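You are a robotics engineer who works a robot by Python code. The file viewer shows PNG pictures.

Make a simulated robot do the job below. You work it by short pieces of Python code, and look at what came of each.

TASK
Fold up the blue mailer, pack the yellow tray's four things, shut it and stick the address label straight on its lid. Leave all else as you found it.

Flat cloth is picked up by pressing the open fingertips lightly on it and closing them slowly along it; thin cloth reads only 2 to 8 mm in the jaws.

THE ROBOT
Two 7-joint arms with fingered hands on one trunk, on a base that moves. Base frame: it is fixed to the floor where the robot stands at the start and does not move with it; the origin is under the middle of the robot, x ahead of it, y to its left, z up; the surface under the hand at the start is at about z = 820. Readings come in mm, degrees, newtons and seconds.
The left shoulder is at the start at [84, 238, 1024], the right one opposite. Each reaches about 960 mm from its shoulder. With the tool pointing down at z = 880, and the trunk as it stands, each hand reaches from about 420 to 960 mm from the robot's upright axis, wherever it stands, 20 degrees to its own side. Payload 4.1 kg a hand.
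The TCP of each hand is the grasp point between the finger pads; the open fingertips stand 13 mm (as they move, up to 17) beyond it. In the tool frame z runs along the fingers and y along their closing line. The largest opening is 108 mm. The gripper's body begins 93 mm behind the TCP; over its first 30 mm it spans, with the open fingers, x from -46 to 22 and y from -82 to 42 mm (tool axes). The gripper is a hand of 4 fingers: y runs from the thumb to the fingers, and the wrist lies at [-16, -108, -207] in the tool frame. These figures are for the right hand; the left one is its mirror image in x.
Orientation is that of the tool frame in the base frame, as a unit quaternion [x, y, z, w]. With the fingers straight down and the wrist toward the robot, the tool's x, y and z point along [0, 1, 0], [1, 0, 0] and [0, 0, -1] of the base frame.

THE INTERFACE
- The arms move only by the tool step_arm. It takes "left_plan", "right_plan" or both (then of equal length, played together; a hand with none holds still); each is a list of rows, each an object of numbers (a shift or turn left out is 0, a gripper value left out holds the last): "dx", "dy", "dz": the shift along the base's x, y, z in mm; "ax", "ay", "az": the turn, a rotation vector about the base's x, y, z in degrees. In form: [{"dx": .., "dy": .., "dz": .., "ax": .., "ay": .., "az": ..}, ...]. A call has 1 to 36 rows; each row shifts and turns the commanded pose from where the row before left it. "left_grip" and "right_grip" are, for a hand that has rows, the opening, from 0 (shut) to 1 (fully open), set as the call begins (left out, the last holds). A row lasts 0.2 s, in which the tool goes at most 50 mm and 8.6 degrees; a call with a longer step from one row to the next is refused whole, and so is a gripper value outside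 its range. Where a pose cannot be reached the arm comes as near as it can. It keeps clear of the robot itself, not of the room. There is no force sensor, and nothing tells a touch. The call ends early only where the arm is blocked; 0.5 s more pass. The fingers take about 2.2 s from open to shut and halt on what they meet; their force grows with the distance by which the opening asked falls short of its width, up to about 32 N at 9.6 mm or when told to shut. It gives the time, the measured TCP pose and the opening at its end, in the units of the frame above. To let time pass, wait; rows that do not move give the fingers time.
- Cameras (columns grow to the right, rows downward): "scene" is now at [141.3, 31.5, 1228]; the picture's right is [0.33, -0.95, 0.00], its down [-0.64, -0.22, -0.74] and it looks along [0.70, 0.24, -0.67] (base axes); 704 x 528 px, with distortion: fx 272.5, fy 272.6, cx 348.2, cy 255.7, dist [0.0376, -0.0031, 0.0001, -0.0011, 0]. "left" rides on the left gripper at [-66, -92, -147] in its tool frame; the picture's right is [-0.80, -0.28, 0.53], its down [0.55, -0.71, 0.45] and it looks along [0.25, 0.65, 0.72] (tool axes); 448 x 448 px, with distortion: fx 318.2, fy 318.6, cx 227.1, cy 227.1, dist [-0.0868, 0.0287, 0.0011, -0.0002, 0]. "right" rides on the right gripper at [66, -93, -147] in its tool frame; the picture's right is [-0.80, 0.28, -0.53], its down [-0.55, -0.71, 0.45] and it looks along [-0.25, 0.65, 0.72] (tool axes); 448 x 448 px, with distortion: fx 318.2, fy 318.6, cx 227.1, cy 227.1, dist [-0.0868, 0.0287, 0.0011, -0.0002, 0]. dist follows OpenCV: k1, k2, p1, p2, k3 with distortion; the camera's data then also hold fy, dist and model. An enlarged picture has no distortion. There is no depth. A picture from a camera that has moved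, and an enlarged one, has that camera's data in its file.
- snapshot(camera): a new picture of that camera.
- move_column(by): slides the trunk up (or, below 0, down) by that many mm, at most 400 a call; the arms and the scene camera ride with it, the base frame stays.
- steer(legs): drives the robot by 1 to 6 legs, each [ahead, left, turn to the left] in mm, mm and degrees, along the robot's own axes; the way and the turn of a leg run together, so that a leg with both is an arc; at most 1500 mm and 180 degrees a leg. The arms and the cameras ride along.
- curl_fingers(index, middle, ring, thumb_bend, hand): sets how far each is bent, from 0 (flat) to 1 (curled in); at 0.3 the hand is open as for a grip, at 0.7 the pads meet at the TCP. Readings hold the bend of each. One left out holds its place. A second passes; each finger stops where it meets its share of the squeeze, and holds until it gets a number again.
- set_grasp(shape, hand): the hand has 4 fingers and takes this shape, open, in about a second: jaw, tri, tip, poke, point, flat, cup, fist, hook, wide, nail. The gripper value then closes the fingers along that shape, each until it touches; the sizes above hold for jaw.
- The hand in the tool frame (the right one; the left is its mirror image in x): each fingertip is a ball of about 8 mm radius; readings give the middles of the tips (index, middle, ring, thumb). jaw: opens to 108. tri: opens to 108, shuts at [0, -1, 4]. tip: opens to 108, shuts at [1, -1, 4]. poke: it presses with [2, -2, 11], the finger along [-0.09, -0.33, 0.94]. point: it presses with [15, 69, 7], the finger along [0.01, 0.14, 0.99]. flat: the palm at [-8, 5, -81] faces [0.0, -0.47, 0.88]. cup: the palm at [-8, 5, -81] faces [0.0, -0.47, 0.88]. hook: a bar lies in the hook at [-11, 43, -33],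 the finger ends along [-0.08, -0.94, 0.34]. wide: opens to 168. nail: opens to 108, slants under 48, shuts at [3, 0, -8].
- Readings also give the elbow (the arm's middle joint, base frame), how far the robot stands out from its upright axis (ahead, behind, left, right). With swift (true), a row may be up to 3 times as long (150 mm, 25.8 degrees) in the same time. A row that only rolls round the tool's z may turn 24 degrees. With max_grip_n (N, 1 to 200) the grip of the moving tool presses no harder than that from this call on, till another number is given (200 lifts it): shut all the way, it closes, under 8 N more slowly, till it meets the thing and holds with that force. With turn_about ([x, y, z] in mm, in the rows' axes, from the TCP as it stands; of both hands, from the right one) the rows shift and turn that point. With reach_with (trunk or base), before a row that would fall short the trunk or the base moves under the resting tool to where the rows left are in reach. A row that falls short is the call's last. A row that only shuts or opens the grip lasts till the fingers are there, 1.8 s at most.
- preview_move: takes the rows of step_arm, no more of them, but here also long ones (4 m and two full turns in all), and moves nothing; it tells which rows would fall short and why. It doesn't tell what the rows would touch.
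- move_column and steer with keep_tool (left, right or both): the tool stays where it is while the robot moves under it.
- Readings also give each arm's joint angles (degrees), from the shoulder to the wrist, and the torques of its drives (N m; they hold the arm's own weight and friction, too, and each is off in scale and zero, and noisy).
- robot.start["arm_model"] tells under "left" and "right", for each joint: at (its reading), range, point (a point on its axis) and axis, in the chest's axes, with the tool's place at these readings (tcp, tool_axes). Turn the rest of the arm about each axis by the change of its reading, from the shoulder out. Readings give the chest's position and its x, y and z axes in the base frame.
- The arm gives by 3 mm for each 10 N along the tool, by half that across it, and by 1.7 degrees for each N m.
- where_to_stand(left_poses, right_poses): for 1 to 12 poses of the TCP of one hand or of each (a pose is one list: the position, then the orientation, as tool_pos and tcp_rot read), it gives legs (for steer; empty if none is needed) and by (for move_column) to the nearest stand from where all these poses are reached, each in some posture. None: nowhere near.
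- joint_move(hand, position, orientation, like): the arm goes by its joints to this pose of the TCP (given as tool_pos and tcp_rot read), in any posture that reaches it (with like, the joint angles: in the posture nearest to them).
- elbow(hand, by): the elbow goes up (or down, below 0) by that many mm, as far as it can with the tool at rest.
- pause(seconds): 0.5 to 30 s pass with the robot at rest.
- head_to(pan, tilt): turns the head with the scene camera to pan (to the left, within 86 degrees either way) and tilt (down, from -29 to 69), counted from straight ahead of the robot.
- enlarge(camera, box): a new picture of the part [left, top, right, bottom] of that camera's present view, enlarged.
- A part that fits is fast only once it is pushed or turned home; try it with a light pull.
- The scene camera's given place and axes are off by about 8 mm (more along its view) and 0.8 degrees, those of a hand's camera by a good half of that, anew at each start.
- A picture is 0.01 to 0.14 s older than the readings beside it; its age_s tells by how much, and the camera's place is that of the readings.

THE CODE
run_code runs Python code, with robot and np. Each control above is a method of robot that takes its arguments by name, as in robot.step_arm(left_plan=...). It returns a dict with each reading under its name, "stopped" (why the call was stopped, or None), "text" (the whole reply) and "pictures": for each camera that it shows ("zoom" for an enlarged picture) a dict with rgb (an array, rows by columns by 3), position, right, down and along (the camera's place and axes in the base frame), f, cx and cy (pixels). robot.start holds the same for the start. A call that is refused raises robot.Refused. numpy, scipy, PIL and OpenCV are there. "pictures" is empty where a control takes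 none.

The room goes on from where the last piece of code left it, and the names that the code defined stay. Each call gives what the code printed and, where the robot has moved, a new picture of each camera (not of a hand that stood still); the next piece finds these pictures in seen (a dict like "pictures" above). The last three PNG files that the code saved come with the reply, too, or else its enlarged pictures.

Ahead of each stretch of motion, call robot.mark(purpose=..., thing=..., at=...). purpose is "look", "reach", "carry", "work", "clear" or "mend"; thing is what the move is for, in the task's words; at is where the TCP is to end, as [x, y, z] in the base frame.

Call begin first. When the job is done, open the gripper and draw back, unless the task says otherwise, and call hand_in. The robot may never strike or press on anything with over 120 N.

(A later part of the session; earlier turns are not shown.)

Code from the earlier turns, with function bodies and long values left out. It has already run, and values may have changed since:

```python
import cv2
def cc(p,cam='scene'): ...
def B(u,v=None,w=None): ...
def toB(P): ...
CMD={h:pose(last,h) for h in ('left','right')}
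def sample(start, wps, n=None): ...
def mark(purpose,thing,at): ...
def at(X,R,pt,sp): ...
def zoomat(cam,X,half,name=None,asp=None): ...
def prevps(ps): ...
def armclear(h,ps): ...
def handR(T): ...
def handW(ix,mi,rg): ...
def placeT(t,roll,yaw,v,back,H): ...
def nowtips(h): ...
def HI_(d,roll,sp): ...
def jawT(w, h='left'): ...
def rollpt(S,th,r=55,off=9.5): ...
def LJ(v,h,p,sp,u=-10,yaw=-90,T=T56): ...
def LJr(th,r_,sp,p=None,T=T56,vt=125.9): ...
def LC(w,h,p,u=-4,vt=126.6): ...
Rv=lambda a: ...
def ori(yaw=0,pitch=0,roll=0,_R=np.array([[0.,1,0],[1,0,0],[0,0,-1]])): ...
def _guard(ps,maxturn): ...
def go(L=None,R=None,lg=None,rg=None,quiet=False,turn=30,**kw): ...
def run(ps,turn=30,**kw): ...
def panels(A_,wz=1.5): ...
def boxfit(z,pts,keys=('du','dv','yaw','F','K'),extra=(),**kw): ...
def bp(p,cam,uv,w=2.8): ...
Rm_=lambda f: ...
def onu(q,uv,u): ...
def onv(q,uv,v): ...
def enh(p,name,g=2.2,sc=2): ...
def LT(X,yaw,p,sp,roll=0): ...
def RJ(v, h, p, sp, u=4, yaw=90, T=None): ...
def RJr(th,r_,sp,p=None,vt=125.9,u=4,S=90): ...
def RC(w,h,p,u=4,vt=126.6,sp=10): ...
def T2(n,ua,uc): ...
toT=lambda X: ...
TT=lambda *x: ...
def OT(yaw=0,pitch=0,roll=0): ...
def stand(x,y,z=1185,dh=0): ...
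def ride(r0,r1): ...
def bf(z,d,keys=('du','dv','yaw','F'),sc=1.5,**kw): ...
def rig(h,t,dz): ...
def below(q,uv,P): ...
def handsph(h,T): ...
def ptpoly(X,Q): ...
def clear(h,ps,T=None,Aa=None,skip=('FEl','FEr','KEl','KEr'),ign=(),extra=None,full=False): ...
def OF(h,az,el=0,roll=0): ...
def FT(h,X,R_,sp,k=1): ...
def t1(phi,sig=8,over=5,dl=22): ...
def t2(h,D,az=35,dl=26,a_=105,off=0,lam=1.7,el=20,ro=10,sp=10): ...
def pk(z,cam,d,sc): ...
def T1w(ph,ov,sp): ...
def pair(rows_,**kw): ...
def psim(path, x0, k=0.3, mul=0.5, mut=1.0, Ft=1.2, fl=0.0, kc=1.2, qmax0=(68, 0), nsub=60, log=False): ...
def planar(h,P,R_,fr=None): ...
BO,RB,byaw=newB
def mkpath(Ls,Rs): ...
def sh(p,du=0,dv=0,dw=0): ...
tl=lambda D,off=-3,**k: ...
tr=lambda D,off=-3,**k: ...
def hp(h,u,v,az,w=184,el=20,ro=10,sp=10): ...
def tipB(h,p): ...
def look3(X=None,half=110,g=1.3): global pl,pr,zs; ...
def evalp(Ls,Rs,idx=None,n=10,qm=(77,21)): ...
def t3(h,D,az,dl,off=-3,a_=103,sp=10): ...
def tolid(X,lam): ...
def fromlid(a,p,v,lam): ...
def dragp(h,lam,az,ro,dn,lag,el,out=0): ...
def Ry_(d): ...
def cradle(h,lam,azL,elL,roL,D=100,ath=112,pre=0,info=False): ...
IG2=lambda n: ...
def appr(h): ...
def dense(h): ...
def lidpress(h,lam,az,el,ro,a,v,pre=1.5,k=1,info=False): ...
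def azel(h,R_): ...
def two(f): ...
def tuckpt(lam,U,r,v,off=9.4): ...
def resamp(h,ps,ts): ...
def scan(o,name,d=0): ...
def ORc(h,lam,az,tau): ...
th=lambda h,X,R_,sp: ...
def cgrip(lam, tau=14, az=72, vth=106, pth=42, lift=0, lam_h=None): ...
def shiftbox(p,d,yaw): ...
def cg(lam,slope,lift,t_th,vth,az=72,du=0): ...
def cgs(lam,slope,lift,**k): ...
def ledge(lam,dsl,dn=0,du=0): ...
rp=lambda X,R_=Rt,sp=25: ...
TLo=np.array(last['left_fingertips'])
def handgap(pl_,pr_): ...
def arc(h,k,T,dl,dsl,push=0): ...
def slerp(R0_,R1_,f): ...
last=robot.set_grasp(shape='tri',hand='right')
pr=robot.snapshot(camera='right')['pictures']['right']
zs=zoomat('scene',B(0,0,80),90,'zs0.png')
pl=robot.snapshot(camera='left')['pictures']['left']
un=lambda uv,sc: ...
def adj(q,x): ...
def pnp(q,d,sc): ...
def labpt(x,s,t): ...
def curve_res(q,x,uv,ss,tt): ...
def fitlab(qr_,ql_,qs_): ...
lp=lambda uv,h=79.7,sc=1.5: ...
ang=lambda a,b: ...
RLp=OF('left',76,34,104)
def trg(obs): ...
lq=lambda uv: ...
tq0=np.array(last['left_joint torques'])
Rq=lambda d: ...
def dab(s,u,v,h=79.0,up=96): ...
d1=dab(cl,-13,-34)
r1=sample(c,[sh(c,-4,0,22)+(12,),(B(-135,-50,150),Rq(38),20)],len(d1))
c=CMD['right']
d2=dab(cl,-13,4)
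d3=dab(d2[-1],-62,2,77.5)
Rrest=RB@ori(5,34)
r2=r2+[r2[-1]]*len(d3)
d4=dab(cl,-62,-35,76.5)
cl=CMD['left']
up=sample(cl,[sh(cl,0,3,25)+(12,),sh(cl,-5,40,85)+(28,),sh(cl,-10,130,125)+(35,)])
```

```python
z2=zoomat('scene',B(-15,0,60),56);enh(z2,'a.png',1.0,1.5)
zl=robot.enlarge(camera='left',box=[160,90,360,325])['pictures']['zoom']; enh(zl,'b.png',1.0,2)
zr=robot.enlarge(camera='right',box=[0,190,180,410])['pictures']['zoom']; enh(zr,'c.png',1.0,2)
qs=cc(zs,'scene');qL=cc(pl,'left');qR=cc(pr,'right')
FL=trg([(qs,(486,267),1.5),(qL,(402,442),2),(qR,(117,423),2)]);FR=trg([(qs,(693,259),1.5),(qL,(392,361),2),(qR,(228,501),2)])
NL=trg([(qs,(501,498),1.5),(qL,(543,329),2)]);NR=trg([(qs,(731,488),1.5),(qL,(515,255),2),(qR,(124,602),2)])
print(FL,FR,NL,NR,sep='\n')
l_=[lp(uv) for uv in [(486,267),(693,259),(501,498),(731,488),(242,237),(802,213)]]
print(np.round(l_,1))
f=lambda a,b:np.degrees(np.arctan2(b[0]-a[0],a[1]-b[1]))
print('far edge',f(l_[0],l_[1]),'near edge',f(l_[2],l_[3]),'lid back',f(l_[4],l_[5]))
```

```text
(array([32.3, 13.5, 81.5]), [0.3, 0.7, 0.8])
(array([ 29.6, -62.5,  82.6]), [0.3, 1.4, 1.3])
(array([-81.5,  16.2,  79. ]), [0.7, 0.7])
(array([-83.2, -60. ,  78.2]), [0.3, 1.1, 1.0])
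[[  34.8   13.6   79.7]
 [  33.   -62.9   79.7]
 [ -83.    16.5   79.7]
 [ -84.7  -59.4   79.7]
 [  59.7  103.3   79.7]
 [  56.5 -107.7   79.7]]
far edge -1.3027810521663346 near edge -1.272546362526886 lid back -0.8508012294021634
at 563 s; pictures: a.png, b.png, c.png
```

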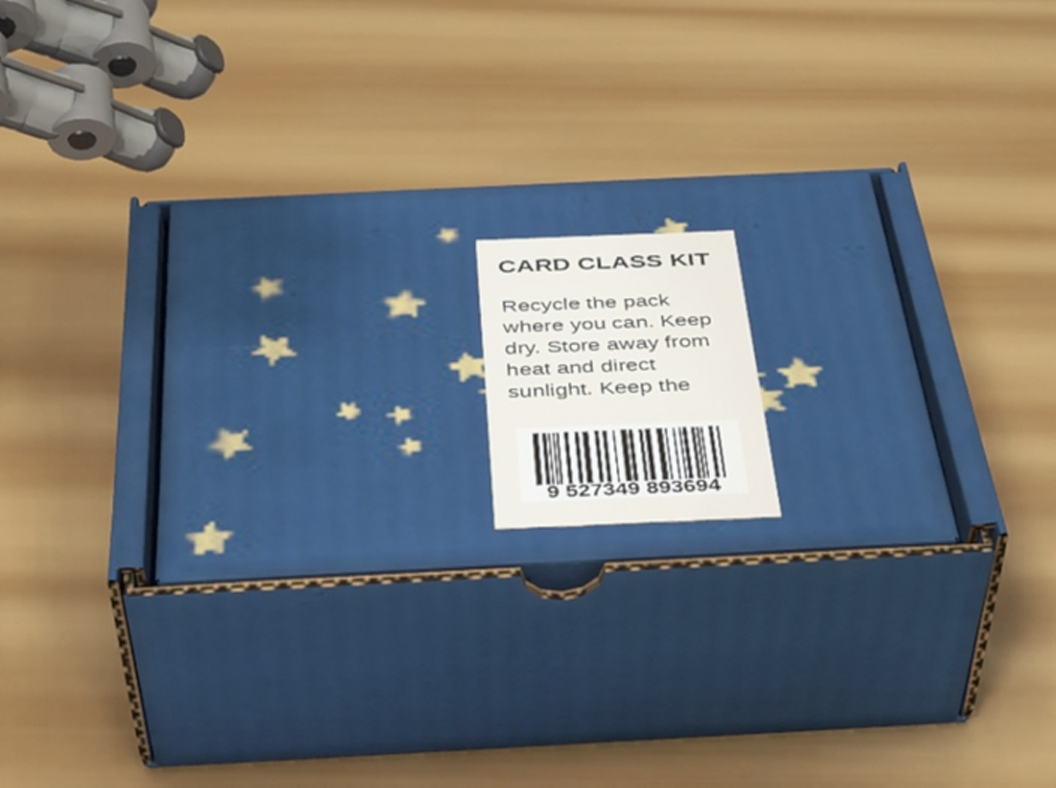

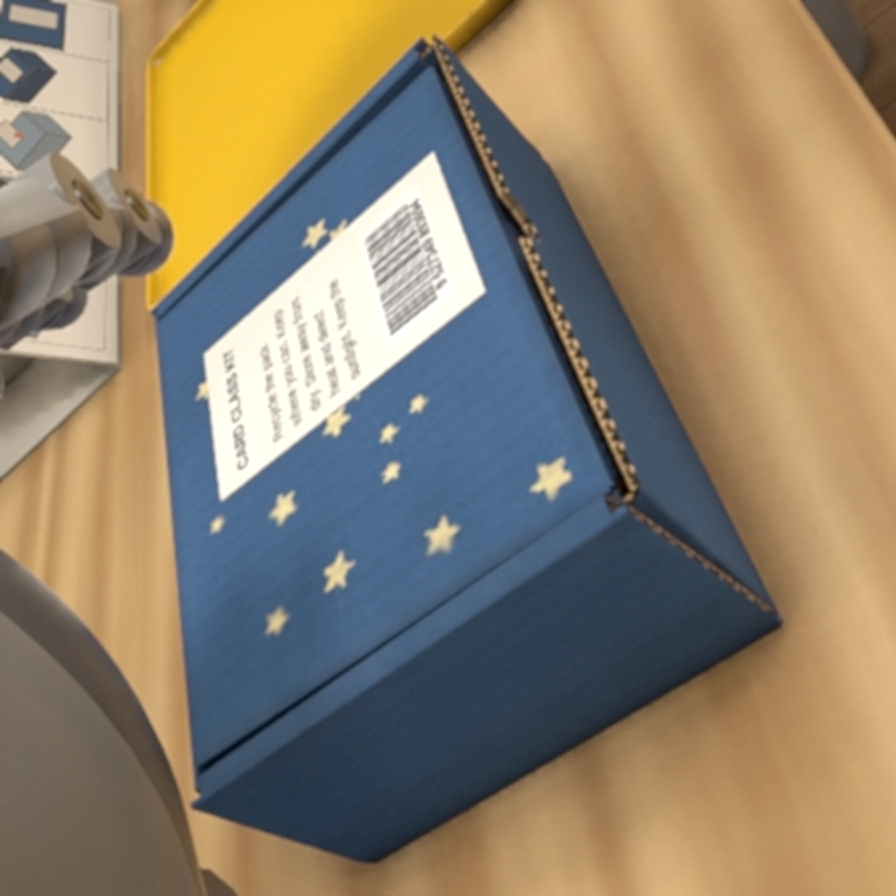

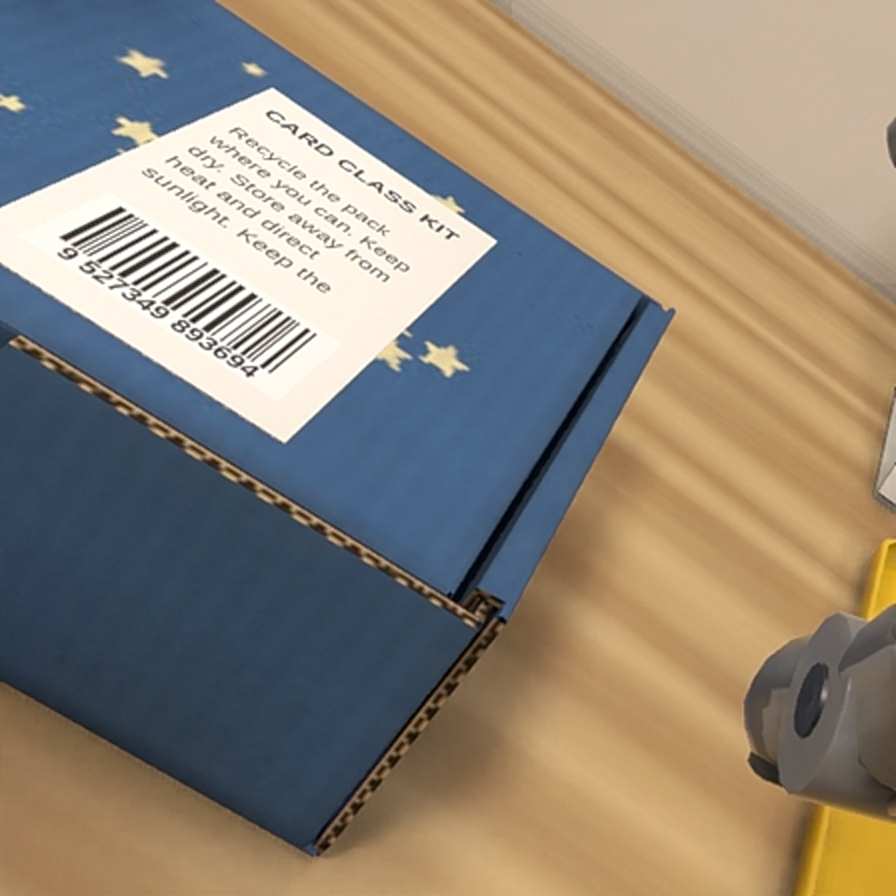

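```python
r=robot.pause(seconds=5)
z3=zoomat('scene',B(-15,0,60),56);enh(z3,'a.png',1.0,1.5)
d=np.abs(cv2.GaussianBlur(z3['rgb'],(5,5),0).astype(int)-cv2.GaussianBlur(z2['rgb'],(5,5),0).astype(int)).max(2);print(d.max(),(d>30).sum())
p=robot.snapshot(camera='scene')['pictures']['scene'];enh(p,'b.png',1.1,1.5)
print(r['left_gripper_width'],r['right_gripper_width'])
```

```text
69 1142
162.1 74.2
at 568 s; pictures: scene, a.png, b.png
```

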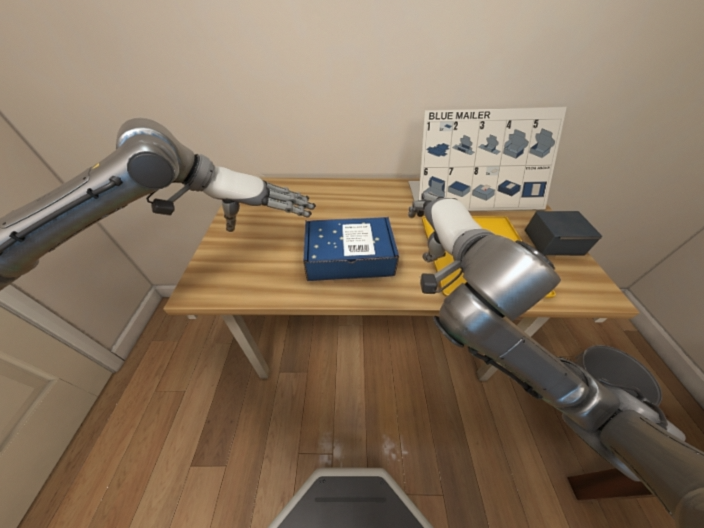

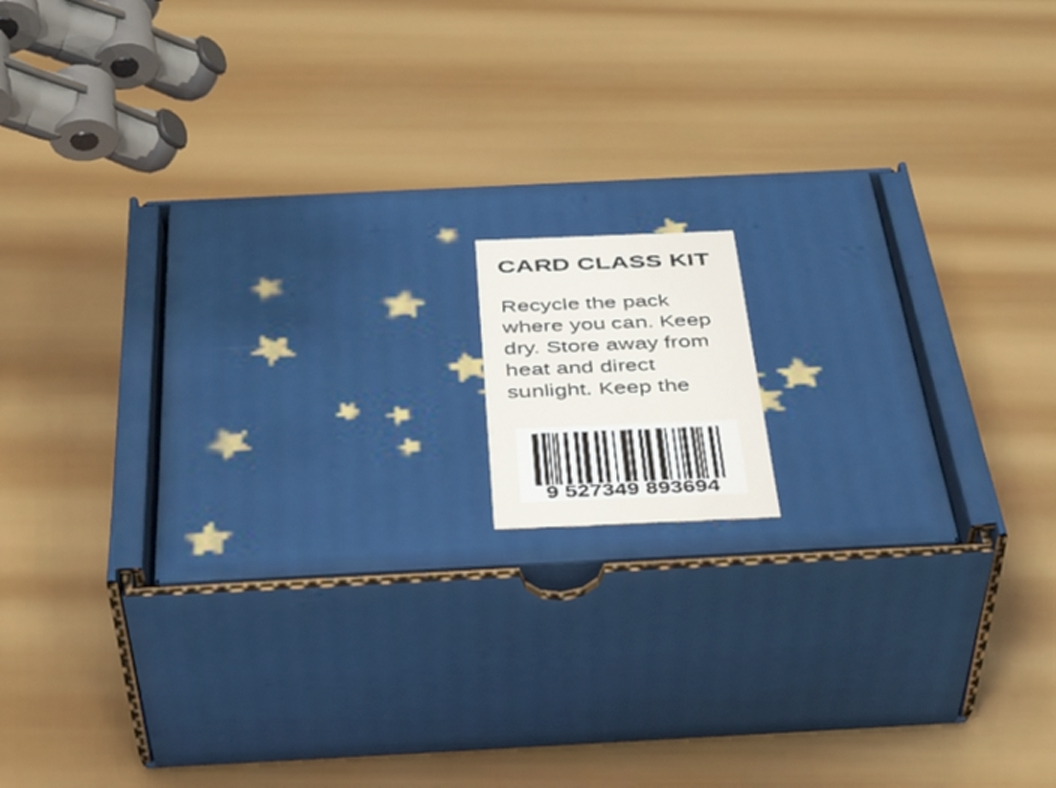

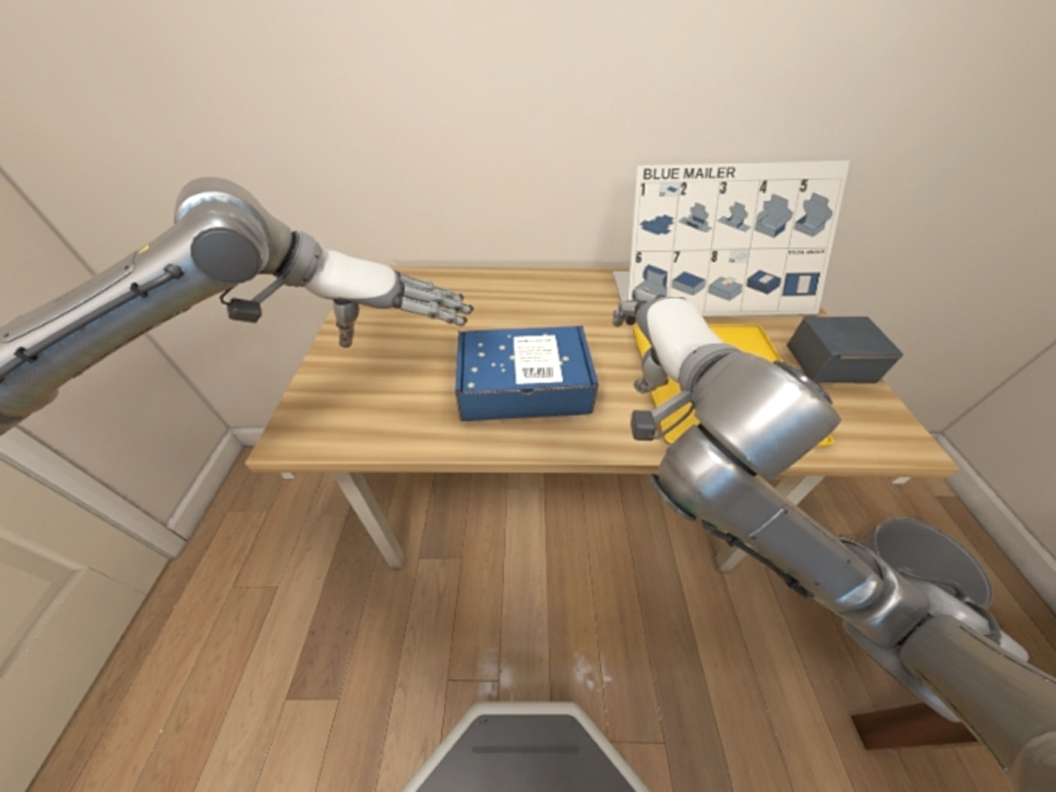

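Request:
hand_in()

```text
Handed in.
```

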